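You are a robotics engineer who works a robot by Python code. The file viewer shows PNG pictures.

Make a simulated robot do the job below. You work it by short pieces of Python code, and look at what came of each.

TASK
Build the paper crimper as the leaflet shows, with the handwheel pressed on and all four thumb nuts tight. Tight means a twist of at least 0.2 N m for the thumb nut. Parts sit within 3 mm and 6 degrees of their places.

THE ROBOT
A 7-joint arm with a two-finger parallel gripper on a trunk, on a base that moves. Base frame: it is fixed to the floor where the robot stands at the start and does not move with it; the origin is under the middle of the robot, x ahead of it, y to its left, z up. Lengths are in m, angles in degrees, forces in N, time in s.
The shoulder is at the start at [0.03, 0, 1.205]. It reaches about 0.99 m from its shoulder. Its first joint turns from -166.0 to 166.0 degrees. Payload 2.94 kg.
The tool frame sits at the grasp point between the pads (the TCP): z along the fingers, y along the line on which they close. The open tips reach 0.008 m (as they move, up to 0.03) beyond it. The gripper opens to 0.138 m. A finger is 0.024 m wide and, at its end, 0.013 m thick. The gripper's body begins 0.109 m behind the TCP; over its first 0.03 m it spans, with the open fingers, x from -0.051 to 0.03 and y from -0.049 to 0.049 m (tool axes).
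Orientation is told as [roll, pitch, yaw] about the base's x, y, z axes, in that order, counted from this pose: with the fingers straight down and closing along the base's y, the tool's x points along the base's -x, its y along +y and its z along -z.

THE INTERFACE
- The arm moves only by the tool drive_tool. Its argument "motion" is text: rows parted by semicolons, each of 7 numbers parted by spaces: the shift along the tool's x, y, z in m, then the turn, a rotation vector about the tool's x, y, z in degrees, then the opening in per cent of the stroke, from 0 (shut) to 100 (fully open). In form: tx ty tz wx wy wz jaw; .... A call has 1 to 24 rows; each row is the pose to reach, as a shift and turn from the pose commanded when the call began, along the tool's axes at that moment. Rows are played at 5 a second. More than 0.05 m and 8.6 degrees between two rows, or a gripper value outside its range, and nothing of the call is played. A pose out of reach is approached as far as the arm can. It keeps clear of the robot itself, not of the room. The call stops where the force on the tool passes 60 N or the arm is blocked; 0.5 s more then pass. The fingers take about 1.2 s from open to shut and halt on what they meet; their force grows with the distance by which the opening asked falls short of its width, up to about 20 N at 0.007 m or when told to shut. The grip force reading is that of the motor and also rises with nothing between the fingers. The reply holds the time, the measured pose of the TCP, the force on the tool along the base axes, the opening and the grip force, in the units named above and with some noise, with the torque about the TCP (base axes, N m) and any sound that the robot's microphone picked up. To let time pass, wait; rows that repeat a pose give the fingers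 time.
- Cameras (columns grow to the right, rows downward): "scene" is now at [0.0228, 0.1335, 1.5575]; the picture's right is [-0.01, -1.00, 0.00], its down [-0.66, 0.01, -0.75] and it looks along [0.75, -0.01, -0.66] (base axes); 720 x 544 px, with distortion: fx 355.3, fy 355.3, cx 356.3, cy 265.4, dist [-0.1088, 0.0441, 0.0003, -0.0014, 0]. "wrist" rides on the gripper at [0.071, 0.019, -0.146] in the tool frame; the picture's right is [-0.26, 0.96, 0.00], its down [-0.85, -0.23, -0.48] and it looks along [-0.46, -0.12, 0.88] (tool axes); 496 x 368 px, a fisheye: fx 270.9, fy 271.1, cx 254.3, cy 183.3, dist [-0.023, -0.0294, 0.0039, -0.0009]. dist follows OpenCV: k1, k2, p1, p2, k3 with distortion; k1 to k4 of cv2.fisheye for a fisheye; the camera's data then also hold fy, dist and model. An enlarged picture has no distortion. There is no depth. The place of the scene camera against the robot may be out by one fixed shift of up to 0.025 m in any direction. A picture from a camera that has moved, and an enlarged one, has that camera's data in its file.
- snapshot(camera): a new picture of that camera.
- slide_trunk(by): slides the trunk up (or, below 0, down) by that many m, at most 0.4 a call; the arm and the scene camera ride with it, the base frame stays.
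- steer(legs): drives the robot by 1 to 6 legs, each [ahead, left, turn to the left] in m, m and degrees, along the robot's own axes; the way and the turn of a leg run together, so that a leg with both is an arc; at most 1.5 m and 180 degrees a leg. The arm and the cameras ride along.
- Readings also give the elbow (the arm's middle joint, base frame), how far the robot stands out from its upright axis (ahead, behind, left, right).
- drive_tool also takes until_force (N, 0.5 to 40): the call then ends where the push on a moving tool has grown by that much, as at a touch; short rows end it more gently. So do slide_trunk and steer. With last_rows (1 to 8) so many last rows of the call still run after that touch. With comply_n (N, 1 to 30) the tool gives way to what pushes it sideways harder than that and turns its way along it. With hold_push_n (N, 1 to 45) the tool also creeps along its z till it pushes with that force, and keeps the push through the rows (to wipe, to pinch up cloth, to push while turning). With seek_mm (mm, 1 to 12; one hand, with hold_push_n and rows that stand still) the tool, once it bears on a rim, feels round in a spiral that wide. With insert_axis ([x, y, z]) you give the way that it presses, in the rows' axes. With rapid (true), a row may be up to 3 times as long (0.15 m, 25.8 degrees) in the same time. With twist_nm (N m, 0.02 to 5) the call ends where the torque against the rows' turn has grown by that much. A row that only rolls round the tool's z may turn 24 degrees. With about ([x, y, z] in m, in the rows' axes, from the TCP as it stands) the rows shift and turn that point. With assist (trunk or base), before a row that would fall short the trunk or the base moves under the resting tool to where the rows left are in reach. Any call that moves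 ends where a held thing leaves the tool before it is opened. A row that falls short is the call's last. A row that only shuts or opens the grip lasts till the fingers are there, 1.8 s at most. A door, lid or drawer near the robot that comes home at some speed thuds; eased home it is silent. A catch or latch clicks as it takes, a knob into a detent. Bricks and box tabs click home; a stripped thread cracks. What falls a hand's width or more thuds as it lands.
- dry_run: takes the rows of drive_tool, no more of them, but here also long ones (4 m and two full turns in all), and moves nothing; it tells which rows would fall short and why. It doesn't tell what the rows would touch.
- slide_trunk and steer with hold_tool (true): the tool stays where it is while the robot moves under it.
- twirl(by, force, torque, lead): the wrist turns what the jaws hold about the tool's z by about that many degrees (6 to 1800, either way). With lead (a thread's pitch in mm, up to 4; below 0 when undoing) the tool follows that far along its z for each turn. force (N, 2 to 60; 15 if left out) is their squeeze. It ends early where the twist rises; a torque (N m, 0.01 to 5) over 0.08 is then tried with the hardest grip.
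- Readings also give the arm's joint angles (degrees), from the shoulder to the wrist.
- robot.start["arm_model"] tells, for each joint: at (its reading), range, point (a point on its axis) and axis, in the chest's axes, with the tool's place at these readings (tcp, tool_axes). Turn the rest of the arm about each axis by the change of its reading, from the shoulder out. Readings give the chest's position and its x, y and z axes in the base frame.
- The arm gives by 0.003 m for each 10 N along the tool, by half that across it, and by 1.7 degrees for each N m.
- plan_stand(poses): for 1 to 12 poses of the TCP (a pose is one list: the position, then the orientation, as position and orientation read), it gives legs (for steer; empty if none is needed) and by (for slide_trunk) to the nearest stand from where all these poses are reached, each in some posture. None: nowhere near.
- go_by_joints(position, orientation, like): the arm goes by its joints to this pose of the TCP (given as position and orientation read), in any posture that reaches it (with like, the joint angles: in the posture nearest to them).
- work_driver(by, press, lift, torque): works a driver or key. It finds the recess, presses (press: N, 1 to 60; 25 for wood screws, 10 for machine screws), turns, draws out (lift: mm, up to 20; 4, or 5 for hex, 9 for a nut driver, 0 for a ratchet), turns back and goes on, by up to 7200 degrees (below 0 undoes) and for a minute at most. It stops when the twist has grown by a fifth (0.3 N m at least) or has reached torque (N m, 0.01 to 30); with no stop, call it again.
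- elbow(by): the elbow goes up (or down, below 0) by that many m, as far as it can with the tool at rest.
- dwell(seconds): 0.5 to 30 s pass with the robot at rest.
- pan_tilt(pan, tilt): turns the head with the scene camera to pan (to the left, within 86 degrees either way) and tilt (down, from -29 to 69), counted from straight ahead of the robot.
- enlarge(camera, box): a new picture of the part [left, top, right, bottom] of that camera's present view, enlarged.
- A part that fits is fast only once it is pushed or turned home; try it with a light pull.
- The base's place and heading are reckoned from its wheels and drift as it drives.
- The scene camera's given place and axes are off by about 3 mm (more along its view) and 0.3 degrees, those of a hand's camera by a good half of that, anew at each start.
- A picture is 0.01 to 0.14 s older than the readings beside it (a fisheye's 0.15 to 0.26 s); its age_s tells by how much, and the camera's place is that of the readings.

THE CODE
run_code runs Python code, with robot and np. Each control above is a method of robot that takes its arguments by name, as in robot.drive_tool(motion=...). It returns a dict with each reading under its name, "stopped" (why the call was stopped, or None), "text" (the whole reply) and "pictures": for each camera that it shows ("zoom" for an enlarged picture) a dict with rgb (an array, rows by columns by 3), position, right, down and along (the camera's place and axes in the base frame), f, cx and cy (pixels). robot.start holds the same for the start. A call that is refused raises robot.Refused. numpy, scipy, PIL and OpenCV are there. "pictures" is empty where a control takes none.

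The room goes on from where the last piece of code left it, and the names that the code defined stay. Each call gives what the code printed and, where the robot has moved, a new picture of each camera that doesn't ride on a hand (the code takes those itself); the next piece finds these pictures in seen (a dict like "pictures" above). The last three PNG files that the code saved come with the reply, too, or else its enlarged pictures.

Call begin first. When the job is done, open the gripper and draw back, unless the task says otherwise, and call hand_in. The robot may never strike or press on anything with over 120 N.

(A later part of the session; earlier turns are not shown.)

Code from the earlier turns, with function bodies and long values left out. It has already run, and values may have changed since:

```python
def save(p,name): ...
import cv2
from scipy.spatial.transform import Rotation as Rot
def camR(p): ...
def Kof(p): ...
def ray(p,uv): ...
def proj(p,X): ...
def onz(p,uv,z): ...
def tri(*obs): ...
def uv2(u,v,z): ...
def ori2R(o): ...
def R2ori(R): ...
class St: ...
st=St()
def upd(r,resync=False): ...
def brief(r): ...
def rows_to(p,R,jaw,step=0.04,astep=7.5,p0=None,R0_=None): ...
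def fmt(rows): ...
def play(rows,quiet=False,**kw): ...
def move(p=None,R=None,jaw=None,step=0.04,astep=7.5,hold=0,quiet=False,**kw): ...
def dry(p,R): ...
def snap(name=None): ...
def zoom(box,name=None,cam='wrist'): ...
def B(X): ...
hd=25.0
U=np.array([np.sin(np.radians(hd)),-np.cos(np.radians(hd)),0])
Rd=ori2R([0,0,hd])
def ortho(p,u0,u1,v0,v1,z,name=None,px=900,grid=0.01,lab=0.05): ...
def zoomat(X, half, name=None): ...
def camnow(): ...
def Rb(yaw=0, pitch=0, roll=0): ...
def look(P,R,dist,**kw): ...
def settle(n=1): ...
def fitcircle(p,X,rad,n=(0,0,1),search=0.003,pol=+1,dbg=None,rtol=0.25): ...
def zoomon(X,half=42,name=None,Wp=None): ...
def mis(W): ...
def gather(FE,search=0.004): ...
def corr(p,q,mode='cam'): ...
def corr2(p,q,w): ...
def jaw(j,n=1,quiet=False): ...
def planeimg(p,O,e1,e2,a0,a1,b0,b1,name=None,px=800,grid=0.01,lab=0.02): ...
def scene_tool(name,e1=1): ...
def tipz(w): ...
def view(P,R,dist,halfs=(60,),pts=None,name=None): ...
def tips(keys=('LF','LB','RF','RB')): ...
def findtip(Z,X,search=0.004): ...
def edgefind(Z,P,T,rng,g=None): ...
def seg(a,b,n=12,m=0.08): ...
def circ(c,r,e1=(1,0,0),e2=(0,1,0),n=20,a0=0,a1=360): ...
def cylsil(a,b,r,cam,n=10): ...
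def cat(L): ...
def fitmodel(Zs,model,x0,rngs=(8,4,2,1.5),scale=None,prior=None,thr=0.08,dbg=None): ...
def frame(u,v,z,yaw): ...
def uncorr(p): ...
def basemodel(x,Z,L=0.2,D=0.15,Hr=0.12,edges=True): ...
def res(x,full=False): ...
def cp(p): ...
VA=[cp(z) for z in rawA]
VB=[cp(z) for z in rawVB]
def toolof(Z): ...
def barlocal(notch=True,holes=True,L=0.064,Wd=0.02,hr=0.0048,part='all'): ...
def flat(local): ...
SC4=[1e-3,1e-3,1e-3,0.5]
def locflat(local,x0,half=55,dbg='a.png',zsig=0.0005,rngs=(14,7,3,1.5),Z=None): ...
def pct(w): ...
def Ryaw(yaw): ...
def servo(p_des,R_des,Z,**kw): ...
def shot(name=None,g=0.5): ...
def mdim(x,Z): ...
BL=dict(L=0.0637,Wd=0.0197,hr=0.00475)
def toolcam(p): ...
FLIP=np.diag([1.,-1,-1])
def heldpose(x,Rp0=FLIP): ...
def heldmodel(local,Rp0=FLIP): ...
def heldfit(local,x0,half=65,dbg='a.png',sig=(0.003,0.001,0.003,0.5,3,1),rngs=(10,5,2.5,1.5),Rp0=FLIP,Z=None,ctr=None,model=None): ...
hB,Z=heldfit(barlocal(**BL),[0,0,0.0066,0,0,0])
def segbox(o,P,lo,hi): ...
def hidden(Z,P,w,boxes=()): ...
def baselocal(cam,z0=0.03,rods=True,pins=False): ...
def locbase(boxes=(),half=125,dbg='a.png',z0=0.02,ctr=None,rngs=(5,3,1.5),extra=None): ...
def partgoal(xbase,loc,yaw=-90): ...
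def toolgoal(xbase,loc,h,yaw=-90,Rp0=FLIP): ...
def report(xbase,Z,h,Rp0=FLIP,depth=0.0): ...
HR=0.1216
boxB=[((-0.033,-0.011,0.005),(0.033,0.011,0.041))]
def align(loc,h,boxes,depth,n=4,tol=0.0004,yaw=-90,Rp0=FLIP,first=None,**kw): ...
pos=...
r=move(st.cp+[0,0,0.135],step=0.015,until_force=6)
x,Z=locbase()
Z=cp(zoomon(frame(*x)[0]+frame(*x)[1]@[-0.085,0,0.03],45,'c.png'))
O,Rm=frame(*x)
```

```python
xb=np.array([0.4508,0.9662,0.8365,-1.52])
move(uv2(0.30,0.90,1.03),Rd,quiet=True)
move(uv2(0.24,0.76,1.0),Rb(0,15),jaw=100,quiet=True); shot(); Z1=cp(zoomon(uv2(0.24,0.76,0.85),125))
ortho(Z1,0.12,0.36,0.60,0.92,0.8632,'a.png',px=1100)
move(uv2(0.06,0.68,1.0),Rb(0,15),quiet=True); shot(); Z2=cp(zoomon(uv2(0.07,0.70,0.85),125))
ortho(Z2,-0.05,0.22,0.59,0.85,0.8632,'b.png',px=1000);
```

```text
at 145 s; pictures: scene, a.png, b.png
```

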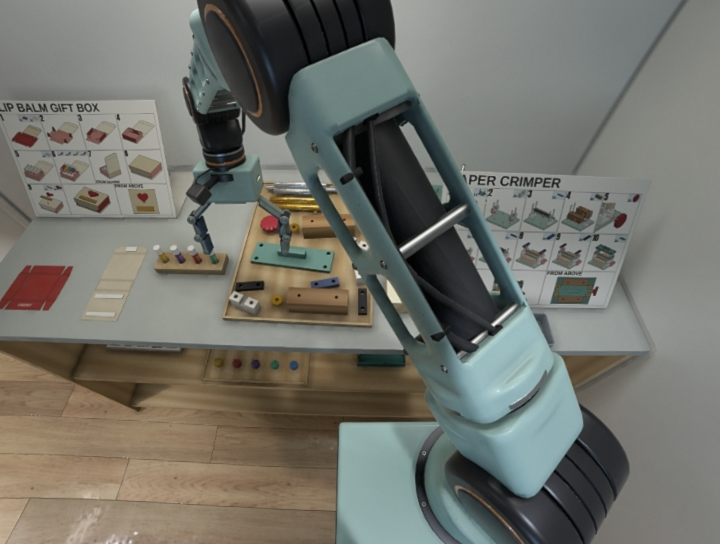

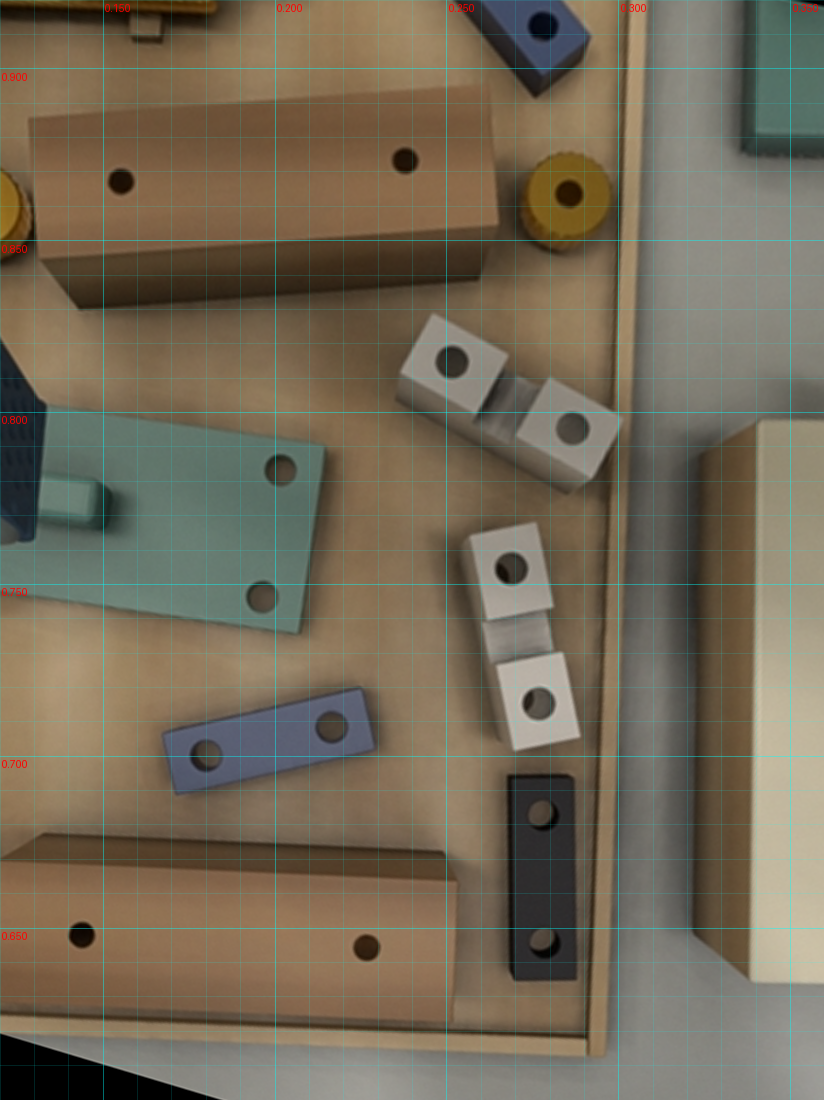

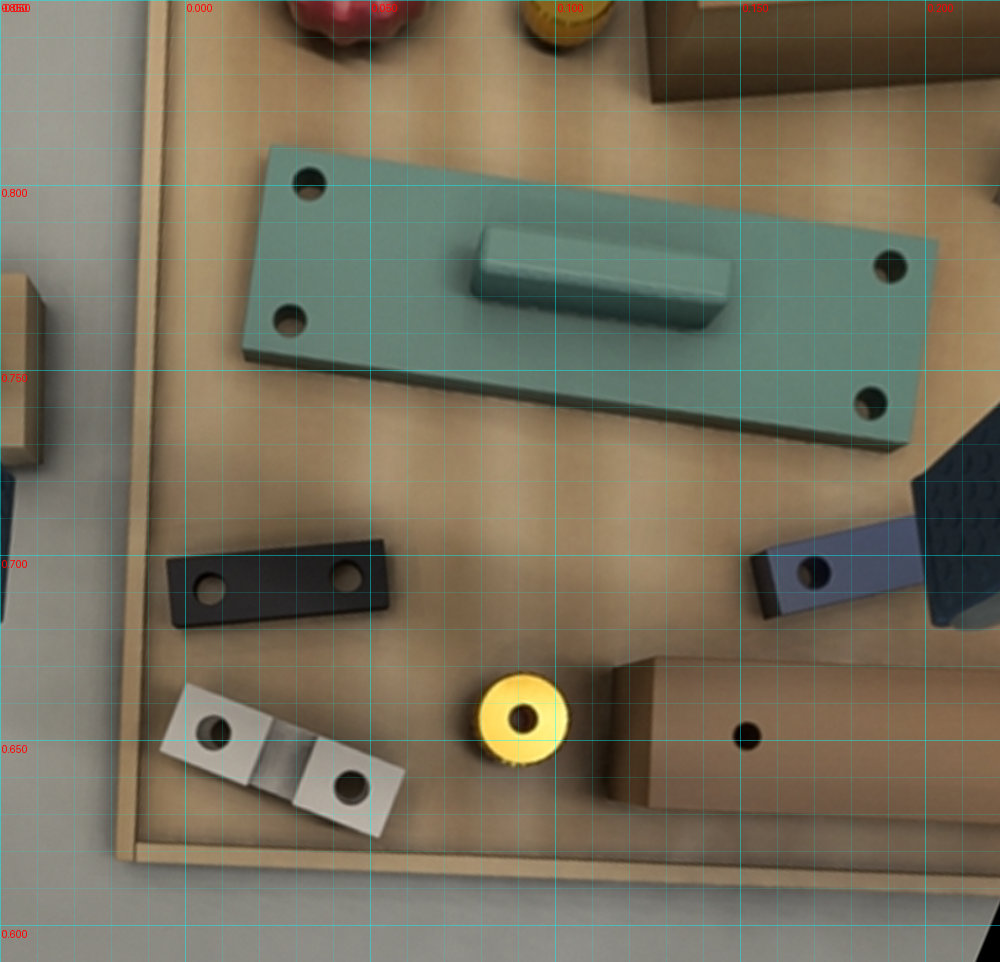

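```python
def pickflat(x0,local,yaw,ztcp,opening,half=60,hover=0.045,grip=True,off=(0,0)):
    """x0: u,v,z,angle of the part's top face; yaw: tool yaw minus part angle; ztcp: TCP height over the top face"""
    x=np.array(x0,float); z0=x[2]
    def tgt(x,dz):
        O,Rm=frame(*x); return O+Rm@[off[0],off[1],dz]
    move(tgt(x,hover+0.04),Rb(x[3]+yaw),jaw=pct(opening),quiet=True)
    move(tgt(x,hover),step=0.015,quiet=True)
    x,Z=locflat(local,x,half=half,zsig=0.0002)
    for i in range(2):
        servo(tgt(x,0.036),Rb(x[3]+yaw),Z,step=0.01,quiet=True)
        x[2]=z0; x,Z=locflat(local,x,half=half,zsig=0.0002,rngs=(7,3,1.5)); pt,Rt=toolof(Z)
        if np.linalg.norm((pt-tgt(x,0))[:2])<0.0008: break
    r=servo(tgt(x,ztcp),Rb(x[3]+yaw),Z,step=0.005,until_force=4)
    x[2]=z0; x,Z=locflat(local,x,half=half+8,zsig=0.0002,rngs=(7,3,1.5)); pt,Rt=toolof(Z)
    O,Rm=frame(*x); print('tcp in part mm',Rm.T@(pt-O)*1000,R2ori(Rt)-[0,0,hd+x[3]+yaw])
    return x,Z,r
def griplift(h=0.09):
    jaw(0,quiet=True); jaw(0)
    move(st.cp+[0,0,0.015],step=0.004,quiet=True); move(st.cp+[0,0,h-0.015],step=0.02)
xC,Z,r=pickflat([0.2726,0.735,0.8628,-78.2],barlocal(**BL),90,0.011,0.032)
```

```text
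fit [  0.2724   0.7351   0.8642 -78.3402] [  0.21   0.78 101.  ]
fit [  0.2725   0.7351   0.8636 -78.3012] [  0.25   0.76 101.  ]
t 150.5 p [0.7817 0.0643 0.8736] o [0.0, 0.0, 36.3] F [-0.3, 0.7, 0.6] T [0.02, -0.03, 0.01] w 0.0322 gf 0.0 stop None
fit [  0.2723   0.7349   0.8632 -78.3131] [  0.2    0.72 101.  ]
tcp in part mm [-0.1853  0.2404 10.7522] [ 0.0473 -0.0372 -0.1805]
at 151 s; pictures: scene, a.png
```

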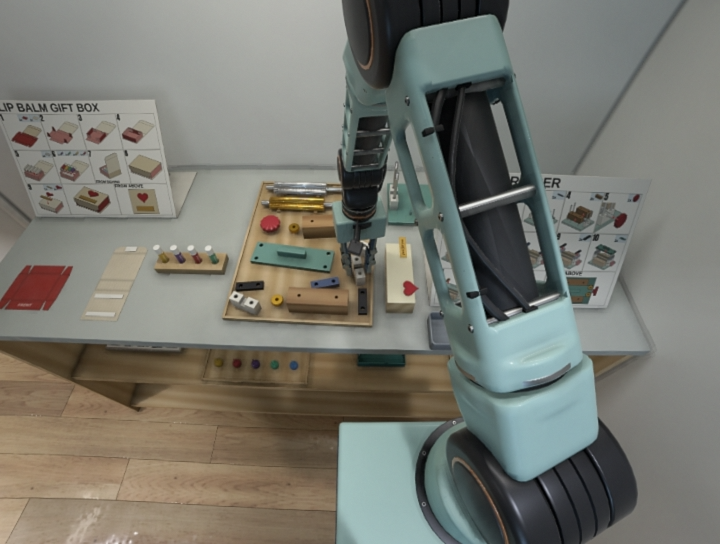

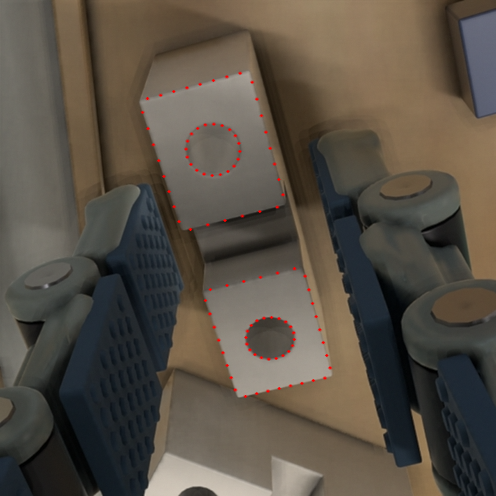

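```python
griplift(0.12)
hC,Z=heldfit(barlocal(**BL),[0,0.0003,0.0105,0,0,0])
move(uv2(0.28,0.80,1.10),Rb(-30),quiet=True); LW1=cp(shot())
move(uv2(0.30,0.90,1.12),Rb(-50),quiet=True); LW2=cp(shot())
save(np.hstack([cv2.resize(LW1['rgb'],None,fx=2,fy=2,interpolation=cv2.INTER_CUBIC),cv2.resize(LW2['rgb'],None,fx=2,fy=2,interpolation=cv2.INTER_CUBIC)]),'b.png')
print(proj(LW1,uv2(0.445,0.80,1.088)),proj(LW2,uv2(0.445,0.80,1.088)))
```

```text
t 151.9 p [0.7816 0.0642 0.8737] o [0.1, 0.0, 36.9] F [-0.9, 0.1, -0.4] T [0.02, -0.04, 0.01] w 0.0198 gf 20.2 stop None
t 154.8 p [0.7797 0.0627 0.9951] o [0.1, 0.1, 36.9] F [0.6, -0.2, -1.1] T [0.0, 0.03, -0.03] w 0.0198 gf 20.2 stop None
held [ 0.1262  0.3044 10.5954] [0.0314 0.1954 0.3243] [  0.22   0.88 100.  ]
[132.6482 278.2624] [103.351  240.3364]
at 159 s; pictures: scene, a.png, b.png
```

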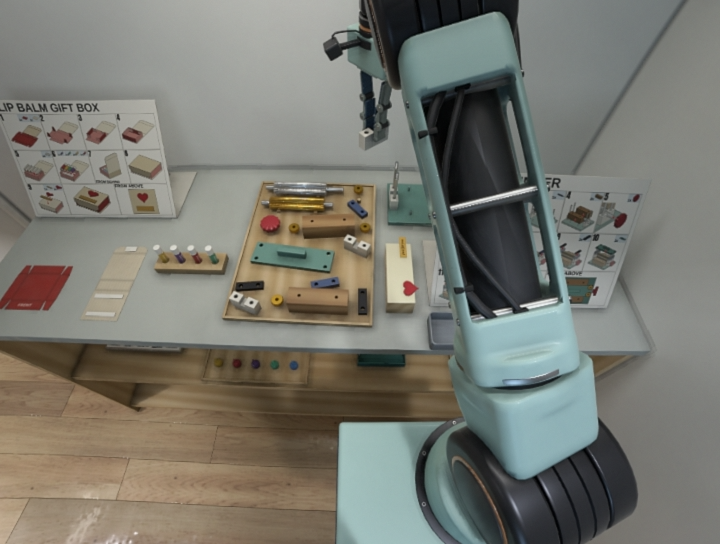

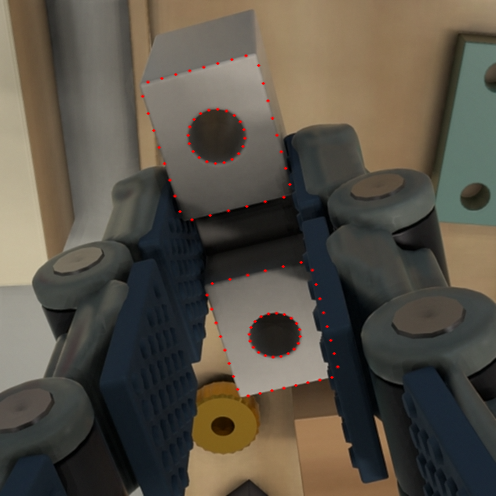

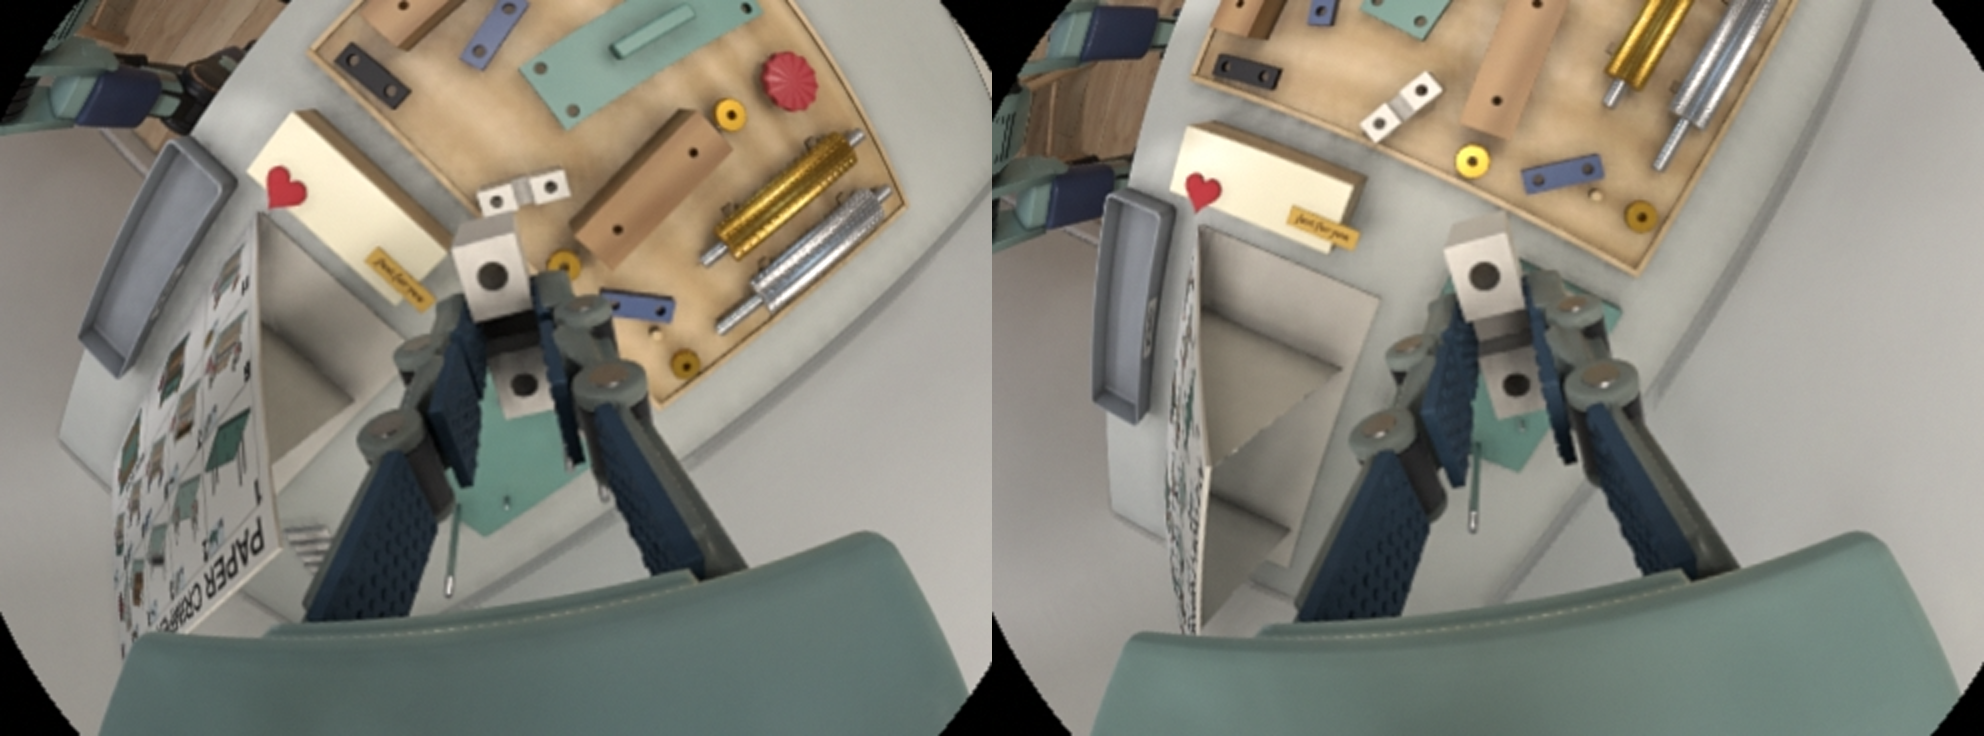

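```python
X,e=tri((LW1,(140,275)),(LW2,(108,233))); print('top corner',B(X),e)
Xb_,e=tri((LW1,(130,106)),(LW2,(104,113))); print('foot corner',B(Xb_),e)
Ssc=robot.snapshot(camera='scene')['pictures']['scene']
print('scene: TR',B(onz(Ssc,(649,179),X[2])),'TL',B(onz(Ssc,(445,171),X[2])))
LT=B(X)
AM=robot.start['arm_model']
def fk(q):
    Rm=np.eye(3);t=np.zeros(3);pts=[]
    for i in range(7):
        p=np.array(AM['point'][i]);a=np.array(AM['axis'][i]);a=a/np.linalg.norm(a)
        pts.append(Rm@p+t)
        Rj=Rot.from_rotvec(a*np.radians(q[i]-AM['at'][i])).as_matrix()
        t=Rm@(p-Rj@p)+t; Rm=Rm@Rj
    pts.append(Rm@np.array(AM['tcp'])+t)
    C=np.array(st.r['chest axes']).T; c=np.array(st.r['chest position'])
    return np.array(pts)@C.T+c, C@Rm@np.array(AM['tool_axes']).T
leafpts=np.array([uv2(u,LT[1]-0.025*(u-LT[0])-s*(LT[1]-0.675),LT[2]-s*(LT[2]-0.823)) for u in np.linspace(LT[0],0.89,46) for s in np.linspace(0,1,12)])
def segdist(a,b,Q):
    d=b-a; t=np.clip((Q-a)@d/(d@d),0,1); return np.linalg.norm(Q-(a+t[:,None]*d),axis=1).min()
def clear(q=None):
    P,Rt=fk(q if q is not None else st.r['joint angles'])
    cam=P[7]+Rt@[0.08,0.02,-0.16]
    return dict(upper=round(segdist(P[1],P[3],leafpts),3),fore=round(segdist(P[3],P[5],leafpts),3),hand=round(segdist(P[5],P[7],leafpts),3),cam=round(segdist(cam,cam+1e-4,leafpts),3),wrist=B(P[5]).round(3),elbow=B(P[3]).round(3))
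print(clear(), B(fk(st.r['joint angles'])[0][7]),B(st.p))
pg,Rg=toolgoal(xb,(0.085,0,HR+0.034+0.012),hC); print(B(pg),dry(pg,Rg))
move(uv2(0.40,0.94,1.06),Rg,quiet=True)
move(pg+[0,0,0.025],Rg,quiet=True); move(pg,Rg,step=0.015); print(clear())
boxC=[((-0.033,-0.011,0.009),(0.033,0.011,0.046))]
st.obst=[((-0.097,-0.034,0),(-0.073,0.034,0.037))]
x,Z=locbase(boxC); report(x,Z,hC,depth=0.034)
```

```text
top corner [0.435  0.8034 1.0858] [0.0007 0.0007]
foot corner [0.4319 0.6556 0.8281] [0.0006 0.0006]
scene: TR [0.865  0.7986 1.0858] TL [0.4474 0.8042 1.0858]
{'upper': np.float64(0.441), 'fore': np.float64(0.342), 'hand': np.float64(0.168), 'cam': np.float64(0.29), 'wrist': array([0.302, 0.899, 1.392]), 'elbow': array([0.325, 0.552, 1.439])} [0.3025 0.9004 1.1203] [0.3017 0.9009 1.1201]
[0.5361 0.964  1.0147] every row is in reach
t 163.4 p [ 1.1006 -0.0796  1.0158] o [0.0, -0.3, 23.6] F [1.1, -0.1, -0.3] T [-0.02, 0.0, -0.01] w 0.0198 gf 19.6 stop None
{'upper': np.float64(0.31), 'fore': np.float64(0.224), 'hand': np.float64(0.162), 'cam': np.float64(0.121), 'wrist': array([0.537, 0.962, 1.287]), 'elbow': array([0.456, 0.624, 1.339])}
base [ 0.4497  0.9675  0.8339 -1.3355] d [-1.1208  1.3152 -2.6179] [  0.39   0.76 139.  ]
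part in base mm [ 87.535   -1.6769 137.6696] rpy [  0.0466   0.0352 -90.3936]
at 164 s; pictures: scene, a.png
```

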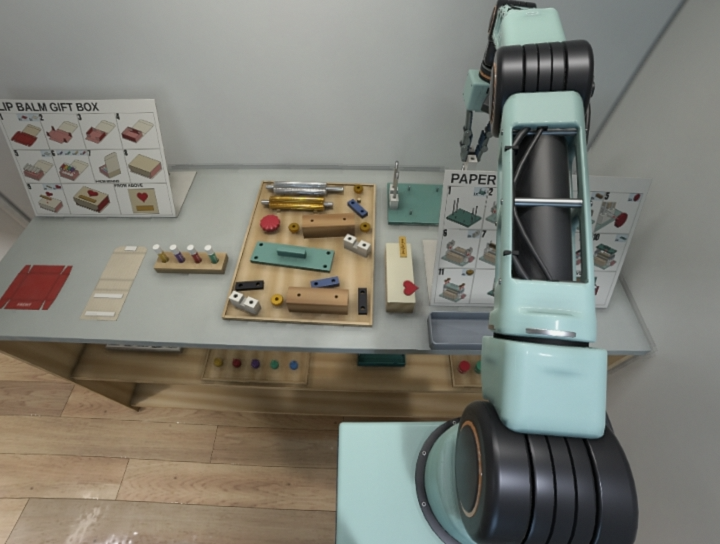

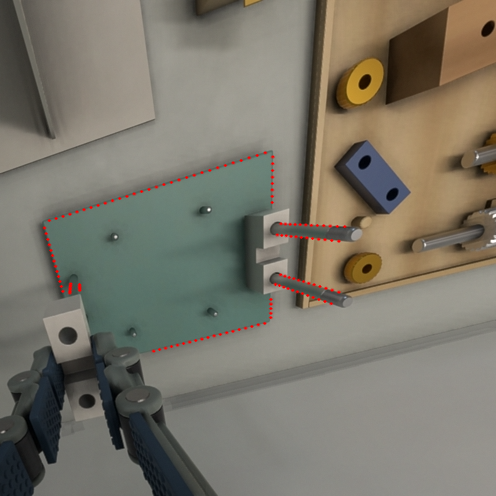

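```python
def frame6(x):
    O,Rm=frame(*x[:4])
    if len(x)>4: Rm=Rm@Rot.from_rotvec(np.radians([x[4],x[5],0])).as_matrix()
    return O,Rm
def flat6(local):
    P,T=local
    def m(x,Z):
        O,Rm=frame6(x); return O+P@Rm.T,T@Rm.T
    return m
O,Rm=frame(*xb)
Zs=[cp(zoomon(O+Rm@np.array(c),h)) for c,h in [((0.06,-0.03,0),50),((-0.07,0,0.05),62)]]
Z=Zs[0]; cam=Rm.T@(Z['position']-O); P,T=baselocal(cam,0.01)
h=hidden(Z,O+P@Rm.T,st.r['gripper_width'],boxC)
for lo,hi in st.obst: h|=segbox(cam,P,lo,hi)
x6,*q=fitmodel(Zs,flat6((P[~h],T[~h])),np.r_[xb,0,0],rngs=(12,6,3,2),scale=SC4+[0.3,0.3],dbg='a.png',prior=lambda y:(y-np.r_[xb,0,0])/[0.003,0.003,0.001,0.3,0.15,0.15])
print(x6,q)
```

```text
[ 0.4505  0.9666  0.835  -1.552  -0.0184  0.2149] [np.float64(0.1815400406025114), np.float64(0.8955223880597015), 134]
at 164 s; pictures: a.png
```

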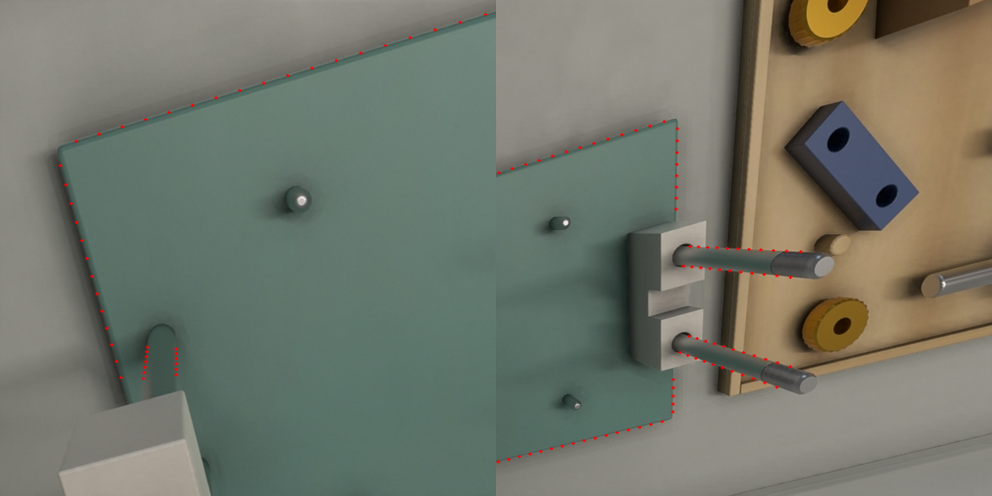

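```python
def baselocal(cam,z0=0.03,rods=True,rb=0.0015):
    L=0.2-2*rb;D=0.15-2*rb;Ls=[]
    cs=[(-L/2,-D/2,-rb),(L/2,-D/2,-rb),(L/2,D/2,-rb),(-L/2,D/2,-rb)]
    for i in range(4):
        a=np.array(cs[i]);b=np.array(cs[(i+1)%4]); m=(a+b)/2; m[2]=0
        if (cam-m)@m<0:
            P,T=cylsil(a,b,rb,cam,36); k=(P-(a+b)/2)@m>0; Ls.append((P[k],T[k]))
    if rods:
        for sx in(-1,1):
            for sy in(-1,1):
                c=np.array([sx*0.085,sy*0.02,0]); Ls.append(cylsil(c+[0,0,z0],c+[0,0,0.118],0.004,cam,20))
    return cat(Ls)
def locbase(boxes=(),dbg='a.png',z0=0.01,rngs=(10,5,3,2),extra=None,crops=(((0.06,-0.01,0.02),70),((-0.06,-0.01,0.02),70)),x0=None):
    shot(); x0=np.r_[xb[:4],0,0] if x0 is None else x0; O,Rm=frame6(x0); Zs=[cp(zoomon(O+Rm@np.array(c),h)) for c,h in crops]; Z=Zs[0]
    cam=Rm.T@(Z['position']-O); P,T=baselocal(cam,z0)
    h=hidden(Z,O+P@Rm.T,st.r['gripper_width'],boxes)
    for lo,hi in st.obst: h|=segbox(cam,P,lo,hi)
    P,T=P[~h],T[~h]
    if extra is not None:
        P2,T2=extra(cam); h=hidden(Z,O+P2@Rm.T,st.r['gripper_width'],boxes); P,T=cat([(P,T),(P2[~h],T2[~h])])
    x,*q=fitmodel(Zs,flat6((P,T)),x0,rngs=rngs,scale=SC4+[0.3,0.3],dbg=dbg,prior=lambda y:(y-x0)/[0.003,0.003,0.001,0.3,0.15,0.15])
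    print('base',x,'d',(x-x0)[:3]*1000,np.round(q,2)); st.Zs=Zs; return x,Z
def partgoal(xbase,loc,yaw=-90):
    O,Rm=frame6(xbase); return O+Rm@np.array(loc),Rm@Rot.from_euler('z',yaw,degrees=True).as_matrix()
def report(xbase,Z,h,Rp0=FLIP,depth=0.0):
    pt,Rt=toolof(Z); o,Rp=heldpose(h,Rp0); O,Rm=frame6(xbase)
    Rw=Rm.T@Rt@Rp; pos=Rm.T@(pt+Rt@o-O)+Rw@[0,0,-depth]
    print('part in base mm',pos*1000,'rpy',Rot.from_matrix(Rw).as_euler('zyx',degrees=True)[::-1]); return pos,Rw
def align(loc,h,boxes,depth,n=4,tol=0.0006,yaw=-90,Rp0=FLIP,gain=0.7,**kw):
    for i in range(n):
        x,Z=locbase(boxes,**kw)
        pos,Rw=report(x,Z,h,Rp0,depth)
        pg,Rg=toolgoal(x,loc,h,yaw,Rp0); pt,Rt=toolof(Z)
        e=pos+[0,0,depth]-np.array(loc)
        if np.linalg.norm(e[:2])<tol and abs(e[2])<0.002 and np.degrees(Rot.from_matrix(Rg@Rt.T).magnitude())<0.7: break
        if i<n-1:
            d=pg-pt; d[:2]*=gain
            move(st.cp+d,Rot.from_rotvec(gain*Rot.from_matrix(Rg@Rt.T).as_rotvec()).as_matrix()@st.cR,step=0.005,quiet=True)
    return x,Z,pos
x,Z,pos=align((0.085,0,HR+0.034+0.004),hC,boxC,0.034)
r=move(st.cp+[0,0,-0.016],step=0.002,until_force=4)
x,Z=locbase(boxC); pos,Rw=report(x,Z,hC,depth=0.034); print(st.r['mean force'],clear())
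```

```text
base [ 0.4505  0.9666  0.8363 -1.5393  0.0115  0.3307] d [-0.2682  0.3808 -0.1654] [  0.16   0.95 203.  ]
part in base mm [ 85.9002  -0.3831 135.6367] rpy [  0.0328  -0.2938 -90.1907]
base [ 0.4516  0.9661  0.837  -1.542   0.0006  0.2191] d [ 0.7598 -0.0846  0.4715] [  0.16   0.93 192.  ]
part in base mm [ 85.0934  -0.1164 124.5634] rpy [  0.0575  -0.2491 -90.1781]
t 167.7 p [ 1.1016 -0.0777  0.9889] o [0.0, -0.3, 23.6] F [-0.4, 0.5, -0.5] T [0.0, 0.01, -0.02] w 0.0198 gf 19.9 stop None
base [ 0.4505  0.9666  0.8367 -1.5263 -0.0008  0.1576] d [-0.2837  0.3615  0.1659] [  0.17   0.93 180.  ]
part in base mm [ 85.3897   0.5454 108.1575] rpy [  0.0549  -0.1789 -90.1934]
[-0.1, 0.35, -1.16] {'upper': np.float64(0.3), 'fore': np.float64(0.204), 'hand': np.float64(0.163), 'cam': np.float64(0.104), 'wrist': array([0.538, 0.963, 1.26 ]), 'elbow': array([0.456, 0.628, 1.329])}
at 168 s; pictures: scene, a.png
```

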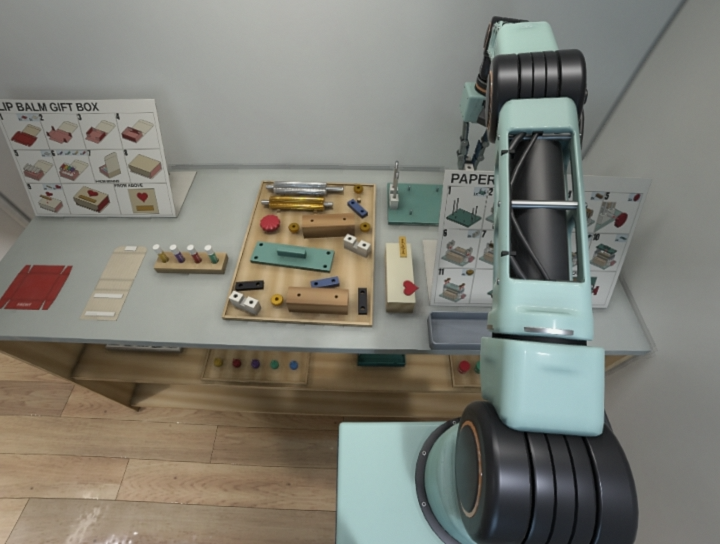

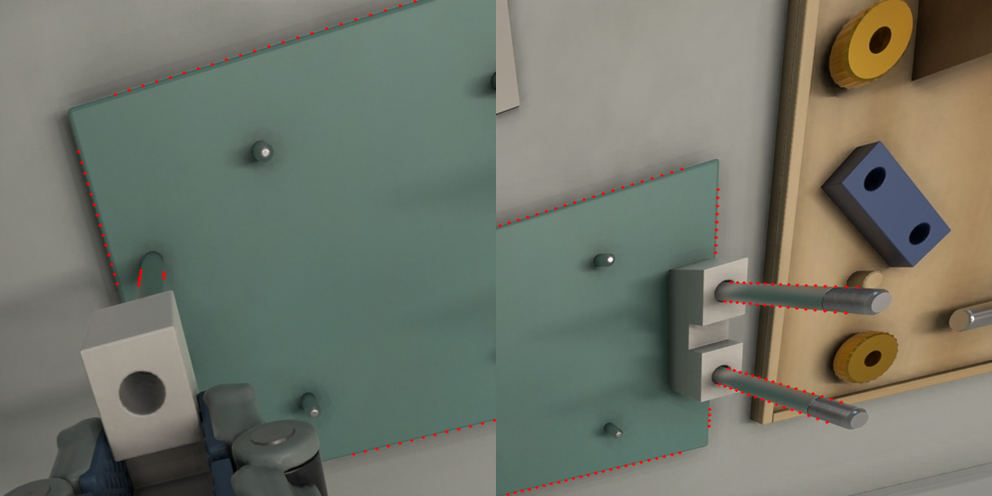

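```python
r=move(st.cp+[0,0,-0.06],step=0.005,until_force=6)
x,Z=locbase(boxC); pos,Rw=report(x,Z,hC,depth=0.034); print(st.r['mean force'],clear())
if not r['stopped'] and clear()['fore']>0.14:
    r=move(st.cp+[0,0,-(pos[2]-0.005)],step=0.005,until_force=6)
    x,Z=locbase(boxC); pos,Rw=report(x,Z,hC,depth=0.034); print(st.r['mean force'],clear())
    if not r['stopped']:
        r=move(st.cp+[0,0,-0.009],step=0.001,until_force=3)
        x,Z=locbase(boxC); pos,Rw=report(x,Z,hC,depth=0.034); print(st.r['mean force'],clear())
        O,Rm=frame6(x); Z=cp(zoomon(O+Rm@[-0.085,0,0.03],50))
        planeimg(Z,O+Rm@[-0.075,0,0],Rm[:,1],Rm[:,2],-0.04,0.04,-0.005,0.045,'b.png',px=800,grid=0.005,lab=0.01);
```

```text
t 171.0 p [ 1.1003 -0.0783  0.9287] o [0.0, -0.3, 23.6] F [0.2, 0.3, 0.9] T [0.0, -0.02, 0.04] w 0.0198 gf 20.4 stop None
base [ 0.4506  0.9672  0.8377 -1.5104 -0.0844  0.0956] d [-0.233   0.9582  1.1513] [  0.19   0.96 157.  ]
part in base mm [85.0666 -0.7747 47.1359] rpy [  0.1344  -0.0618 -90.1906]
[0.13, -0.09, -0.66] {'upper': np.float64(0.276), 'fore': np.float64(0.158), 'hand': np.float64(0.162), 'cam': np.float64(0.082), 'wrist': array([0.537, 0.962, 1.2  ]), 'elbow': array([0.457, 0.636, 1.305])}
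t 173.7 p [ 1.1005 -0.0788  0.8872] o [0.1, -0.3, 23.6] F [-1.2, 0.2, -0.8] T [0.01, 0.01, -0.01] w 0.0198 gf 19.5 stop None
base [ 0.4512  0.9659  0.8367 -1.5428 -0.1494 -0.0342] d [ 0.3821 -0.2524  0.161 ] [  0.23   0.87 145.  ]
part in base mm [85.5962 -0.1346  5.4963] rpy [  0.1913   0.0429 -90.1295]
[-0.1, 0.32, -0.64] {'upper': np.float64(0.253), 'fore': np.float64(0.125), 'hand': np.float64(0.162), 'cam': np.float64(0.092), 'wrist': array([0.537, 0.963, 1.159]), 'elbow': array([0.459, 0.642, 1.281])}
!! stopped in row 9: the force on the tool changed by as much as was asked; the commanded pose now lies on the row's line, as far along as the tool got []
t 176.5 p [ 1.102  -0.0775  0.882 ] o [0.0, -0.3, 23.6] F [0.1, -0.6, 0.1] T [-0.01, 0.02, 0.02] w 0.0198 gf 20.4 stop stopped in row 9: the force on the tool changed by as much as was asked; the commanded pose now lies on the row's line, as far along as the tool got
base [ 0.4505  0.9676  0.8366 -1.5818 -0.0764 -0.0018] d [-0.3342  1.35    0.1269] [  0.17   0.92 141.  ]
part in base mm [85.3996  0.5554  0.9413] rpy [  0.1884   0.0235 -90.13  ]
[-0.22, 0.06, 0.26] {'upper': np.float64(0.249), 'fore': np.float64(0.121), 'hand': np.float64(0.163), 'cam': np.float64(0.094), 'wrist': array([0.536, 0.963, 1.154]), 'elbow': array([0.459, 0.643, 1.277])}
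at 177 s; pictures: scene, a.png, b.png
```

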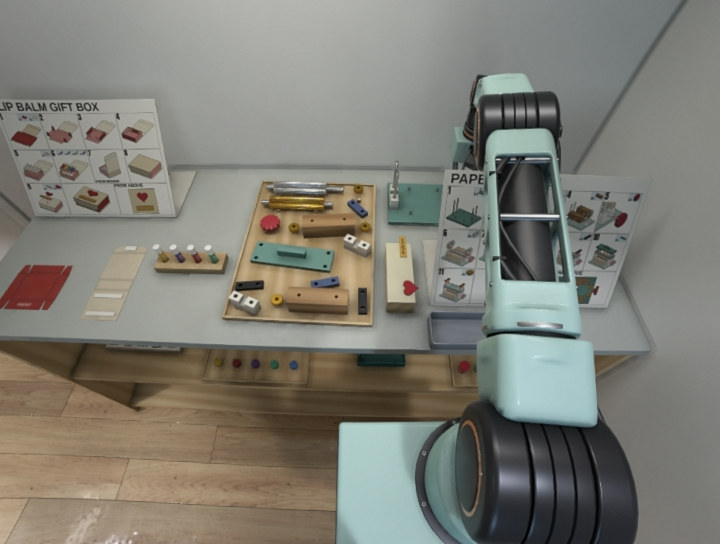

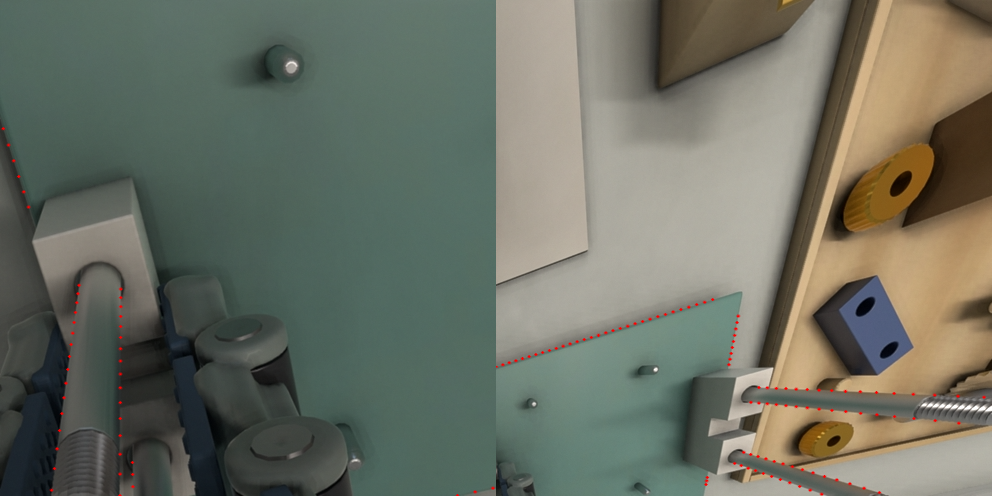

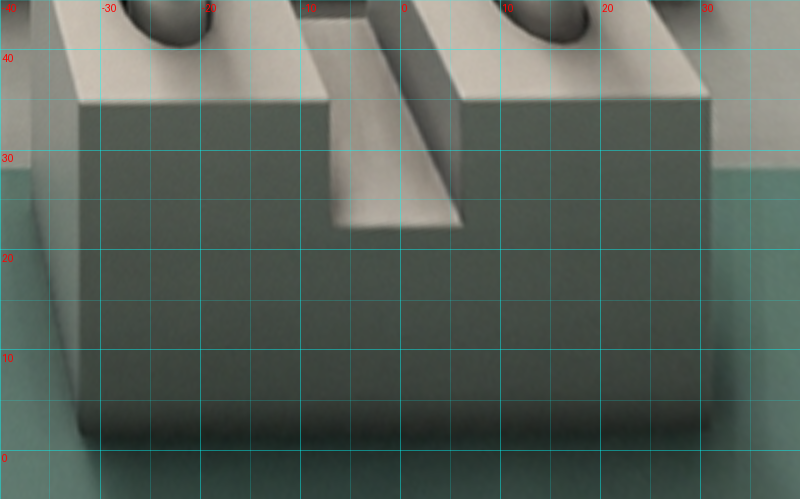

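```python
r=jaw(pct(0.034))
r=move(st.cp+[0,0,0.14],step=0.015,until_force=6)
st.obst=[((-0.097,-0.034,0),(-0.073,0.034,0.037)),((0.073,-0.034,0),(0.097,0.034,0.037))]
xb=np.array([0.4507,0.9666,0.8367,-1.54])
x,Z=locbase()
move(uv2(0.36,0.94,1.04),Rb(45),quiet=True)
move(uv2(0.25,0.92,1.02),Rb(88,-15),jaw=pct(0.06),quiet=True)
Ps=uv2(0.11,1.008,0.848)
Rg=Rb(88.3,-22); pg=Ps-Rg[:,2]*0.10; print(B(pg),dry(pg,Rg)); print(dry(Ps-Rg[:,2]*0.02,Rg))
move(pg,Rg); shot(); RZ1=[cp(zoomon(Ps+U*0.085,62)),cp(zoomon(Ps-U*0.06,62))]
save(np.hstack([z['rgb'] for z in RZ1]),'b.png'); save(st.W,'c.png'); print(clear())
```

```text
t 177.5 p [ 1.1019 -0.0775  0.8819] o [0.0, -0.3, 23.6] F [0.3, 0.6, 0.1] T [0.0, 0.0, -0.03] w 0.0336 gf 0.2 stop None
t 183.6 p [ 1.1006 -0.0784  1.0218] o [0.0, -0.3, 23.6] F [-0.6, -0.6, 0.5] T [-0.02, 0.0, -0.02] w 0.0336 gf 0.1 stop None
base [ 0.4507  0.9664  0.8368 -1.5241 -0.0436  0.0833] d [-0.014  -0.2041  0.0954] [  0.18   0.92 241.  ]
[0.11   0.9705 0.9407] every row is in reach
every row is in reach
t 189.3 p [0.9268 0.3097 0.9429] o [-21.9, -0.6, 113.7] F [0.0, -0.8, -0.1] T [0.03, -0.03, 0.0] w 0.0598 gf 0.1 stop None
{'upper': np.float64(0.382), 'fore': np.float64(0.318), 'hand': np.float64(0.339), 'cam': np.float64(0.259), 'wrist': array([0.111, 0.868, 1.194]), 'elbow': array([0.256, 0.584, 1.343])}
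at 190 s; pictures: scene, a.png, b.png, c.png
```

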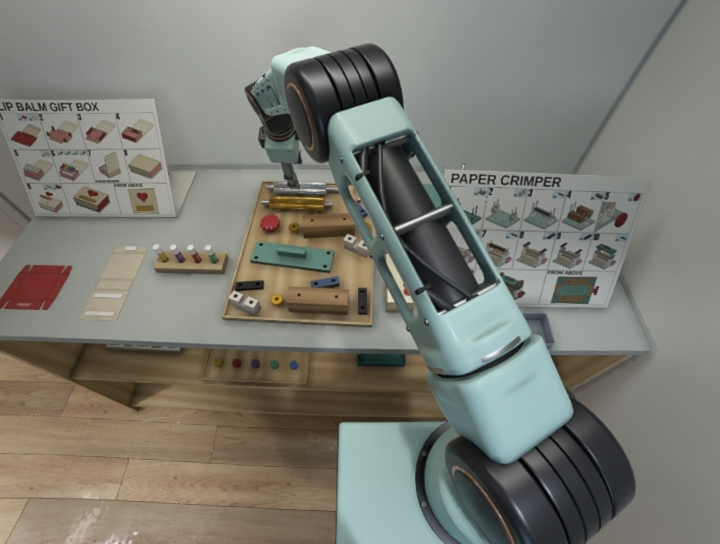

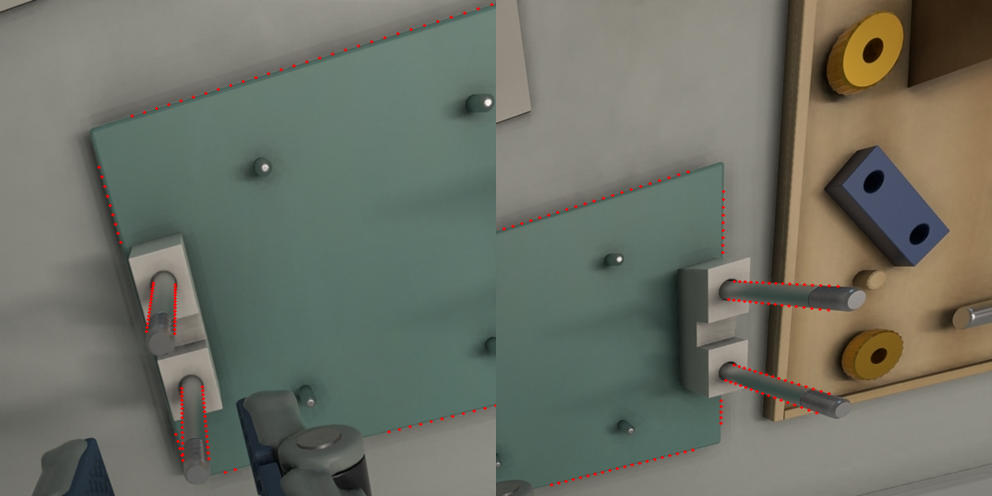

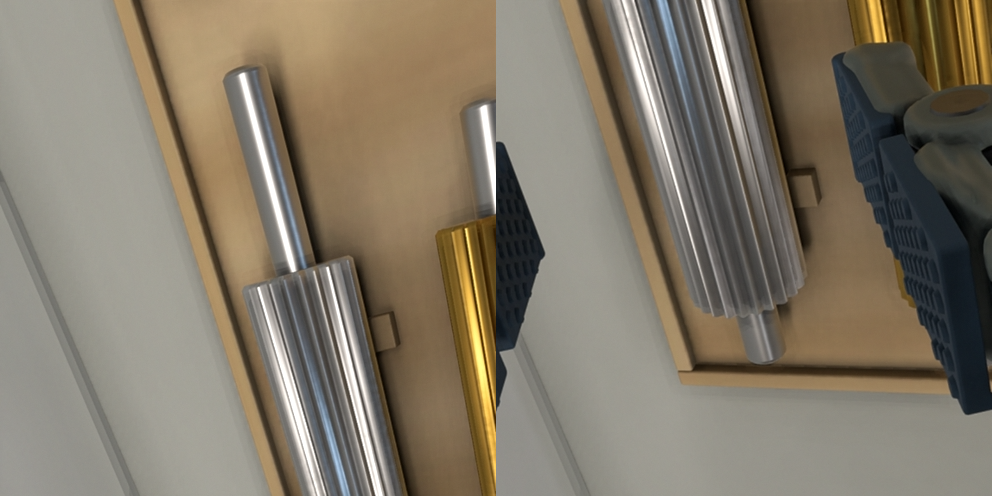

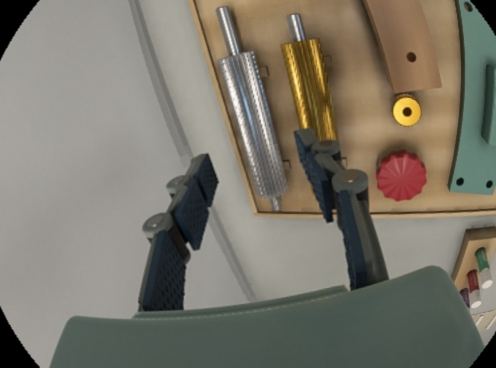

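```python
def endarc(xe,r,cam,sg,n=14):
    # outline of a cylinder's end at x=xe (outward sign sg) against the background
    v=cam-np.array([xe,0,0]); a0=np.degrees(np.arctan2(v[2],v[1]))
    if v[0]*sg>0: a0+=180   # end face seen: its far rim is the outline
    return circ((xe,0,0),r,(0,1,0),(0,0,1),n,a0-55,a0+55)
def rollerlocal(cam,Lb=0.147,rb=0.017,xr=0.119,xl=-0.097,rs=0.006,camv=None,body=True):
    camv=cam if camv is None else camv
    Ls=[cylsil((Lb/2+0.006,0,0),(xr-0.001,0,0),rs,cam,14),cylsil((xl+0.001,0,0),(-Lb/2-0.010,0,0),rs,cam,8),endarc(xr,rs-0.0007,camv,1,8),endarc(xl,rs-0.0007,camv,-1,8),
        endarc(Lb/2,rb-0.001,camv,1),endarc(-Lb/2,rb-0.001,camv,-1)]
    if body: Ls.append(cylsil((-Lb/2,0,0),(Lb/2,0,0),rb,cam,24))
    return cat(Ls)
def rollerm(xr0):
    def m(x,Z):
        O,Rm=frame(*x[:4]); cam=Rm.T@(Z['position']-O); O0,R0_=frame(*xr0[:4])
        P,T=rollerlocal(cam,*x[4:8],camv=R0_.T@(Z['position']-O0)); return O+P@Rm.T,T@Rm.T
    return m
x0=np.array([0.110,1.008,0.848,-1.7,0.147,0.017,0.121,-0.097])
xS,*q=fitmodel(RZ1+[VA[1],VB[1]],rollerm(x0),x0,rngs=(10,6,4,2,2),scale=SC4+[1e-3]*4,dbg='a.png'); print(xS,q)
x0=np.array([0.108,0.948,0.848,-1.7,0.147,0.017,0.097,-0.097])
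xG,*q=fitmodel(RZ1[:1]+[VA[1],VB[0],VB[1]],rollerm(x0),x0,rngs=(10,6,4,2,2),scale=SC4+[1e-3]*4,dbg='b.png'); print(xG,q)
```

```text
[ 0.109   1.0077  0.8458 -1.974   0.145   0.016   0.1207 -0.0943] [np.float64(0.7519396986791655), np.float64(0.48894348894348894), 407]
[ 0.1078  0.9488  0.8453 -2.5391  0.1459  0.0168  0.0955 -0.0955] [np.float64(0.3970982534673242), np.float64(0.6628895184135978), 353]
at 190 s; pictures: a.png, b.png
```

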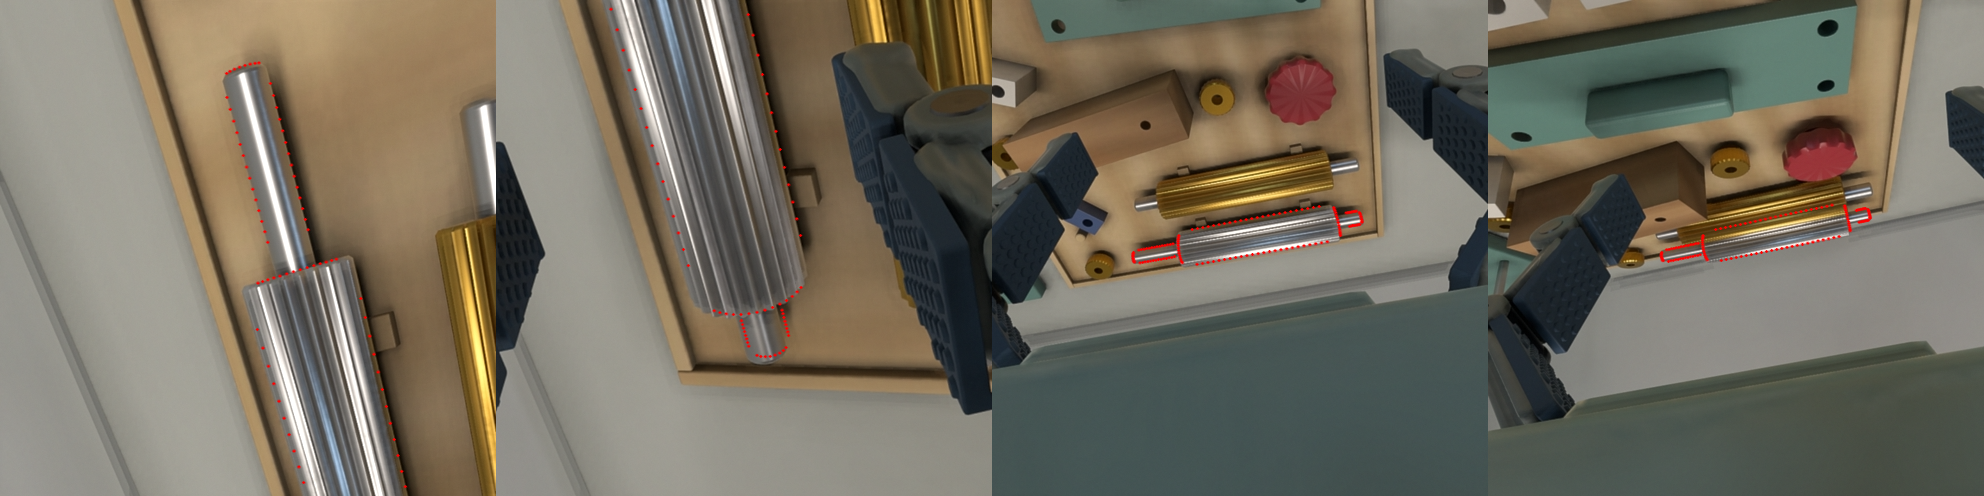

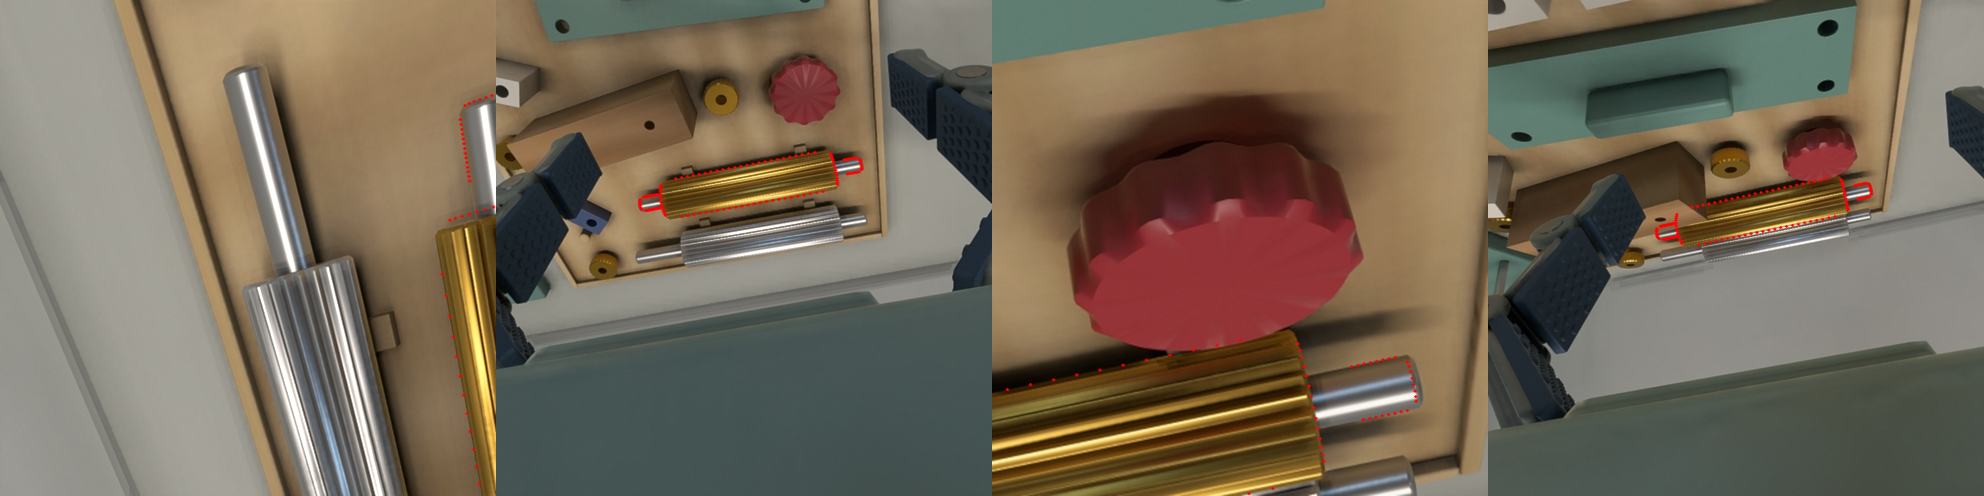

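```python
def rollerimg(Zs,O,ax,name,spans=((0.06,0.13),(-0.11,-0.06))):
    ims=[]
    for Z,(a0,a1) in zip(Zs,spans):
        v=Z['position']-O; v-=ax*(v@ax); v/=np.linalg.norm(v); e2=np.cross(v,ax)
        ims.append(planeimg(Z,O,ax,e2,a0,a1,-0.025,0.025,px=int(round(max(a1-a0,0.05)*12000)),grid=0.005,lab=0.01))
    h=min(i.shape[0] for i in ims); save(np.hstack([i[:h] for i in ims[::-1]]),name)
O,Rm=frame(0.109,1.008,0.846,-1.9)
rollerimg(RZ1,O,Rm[:,0],'a.png')
rollerimg([VA[1],VA[1]],O,Rm[:,0],'b.png')
```

```text
at 190 s; pictures: a.png, b.png
```

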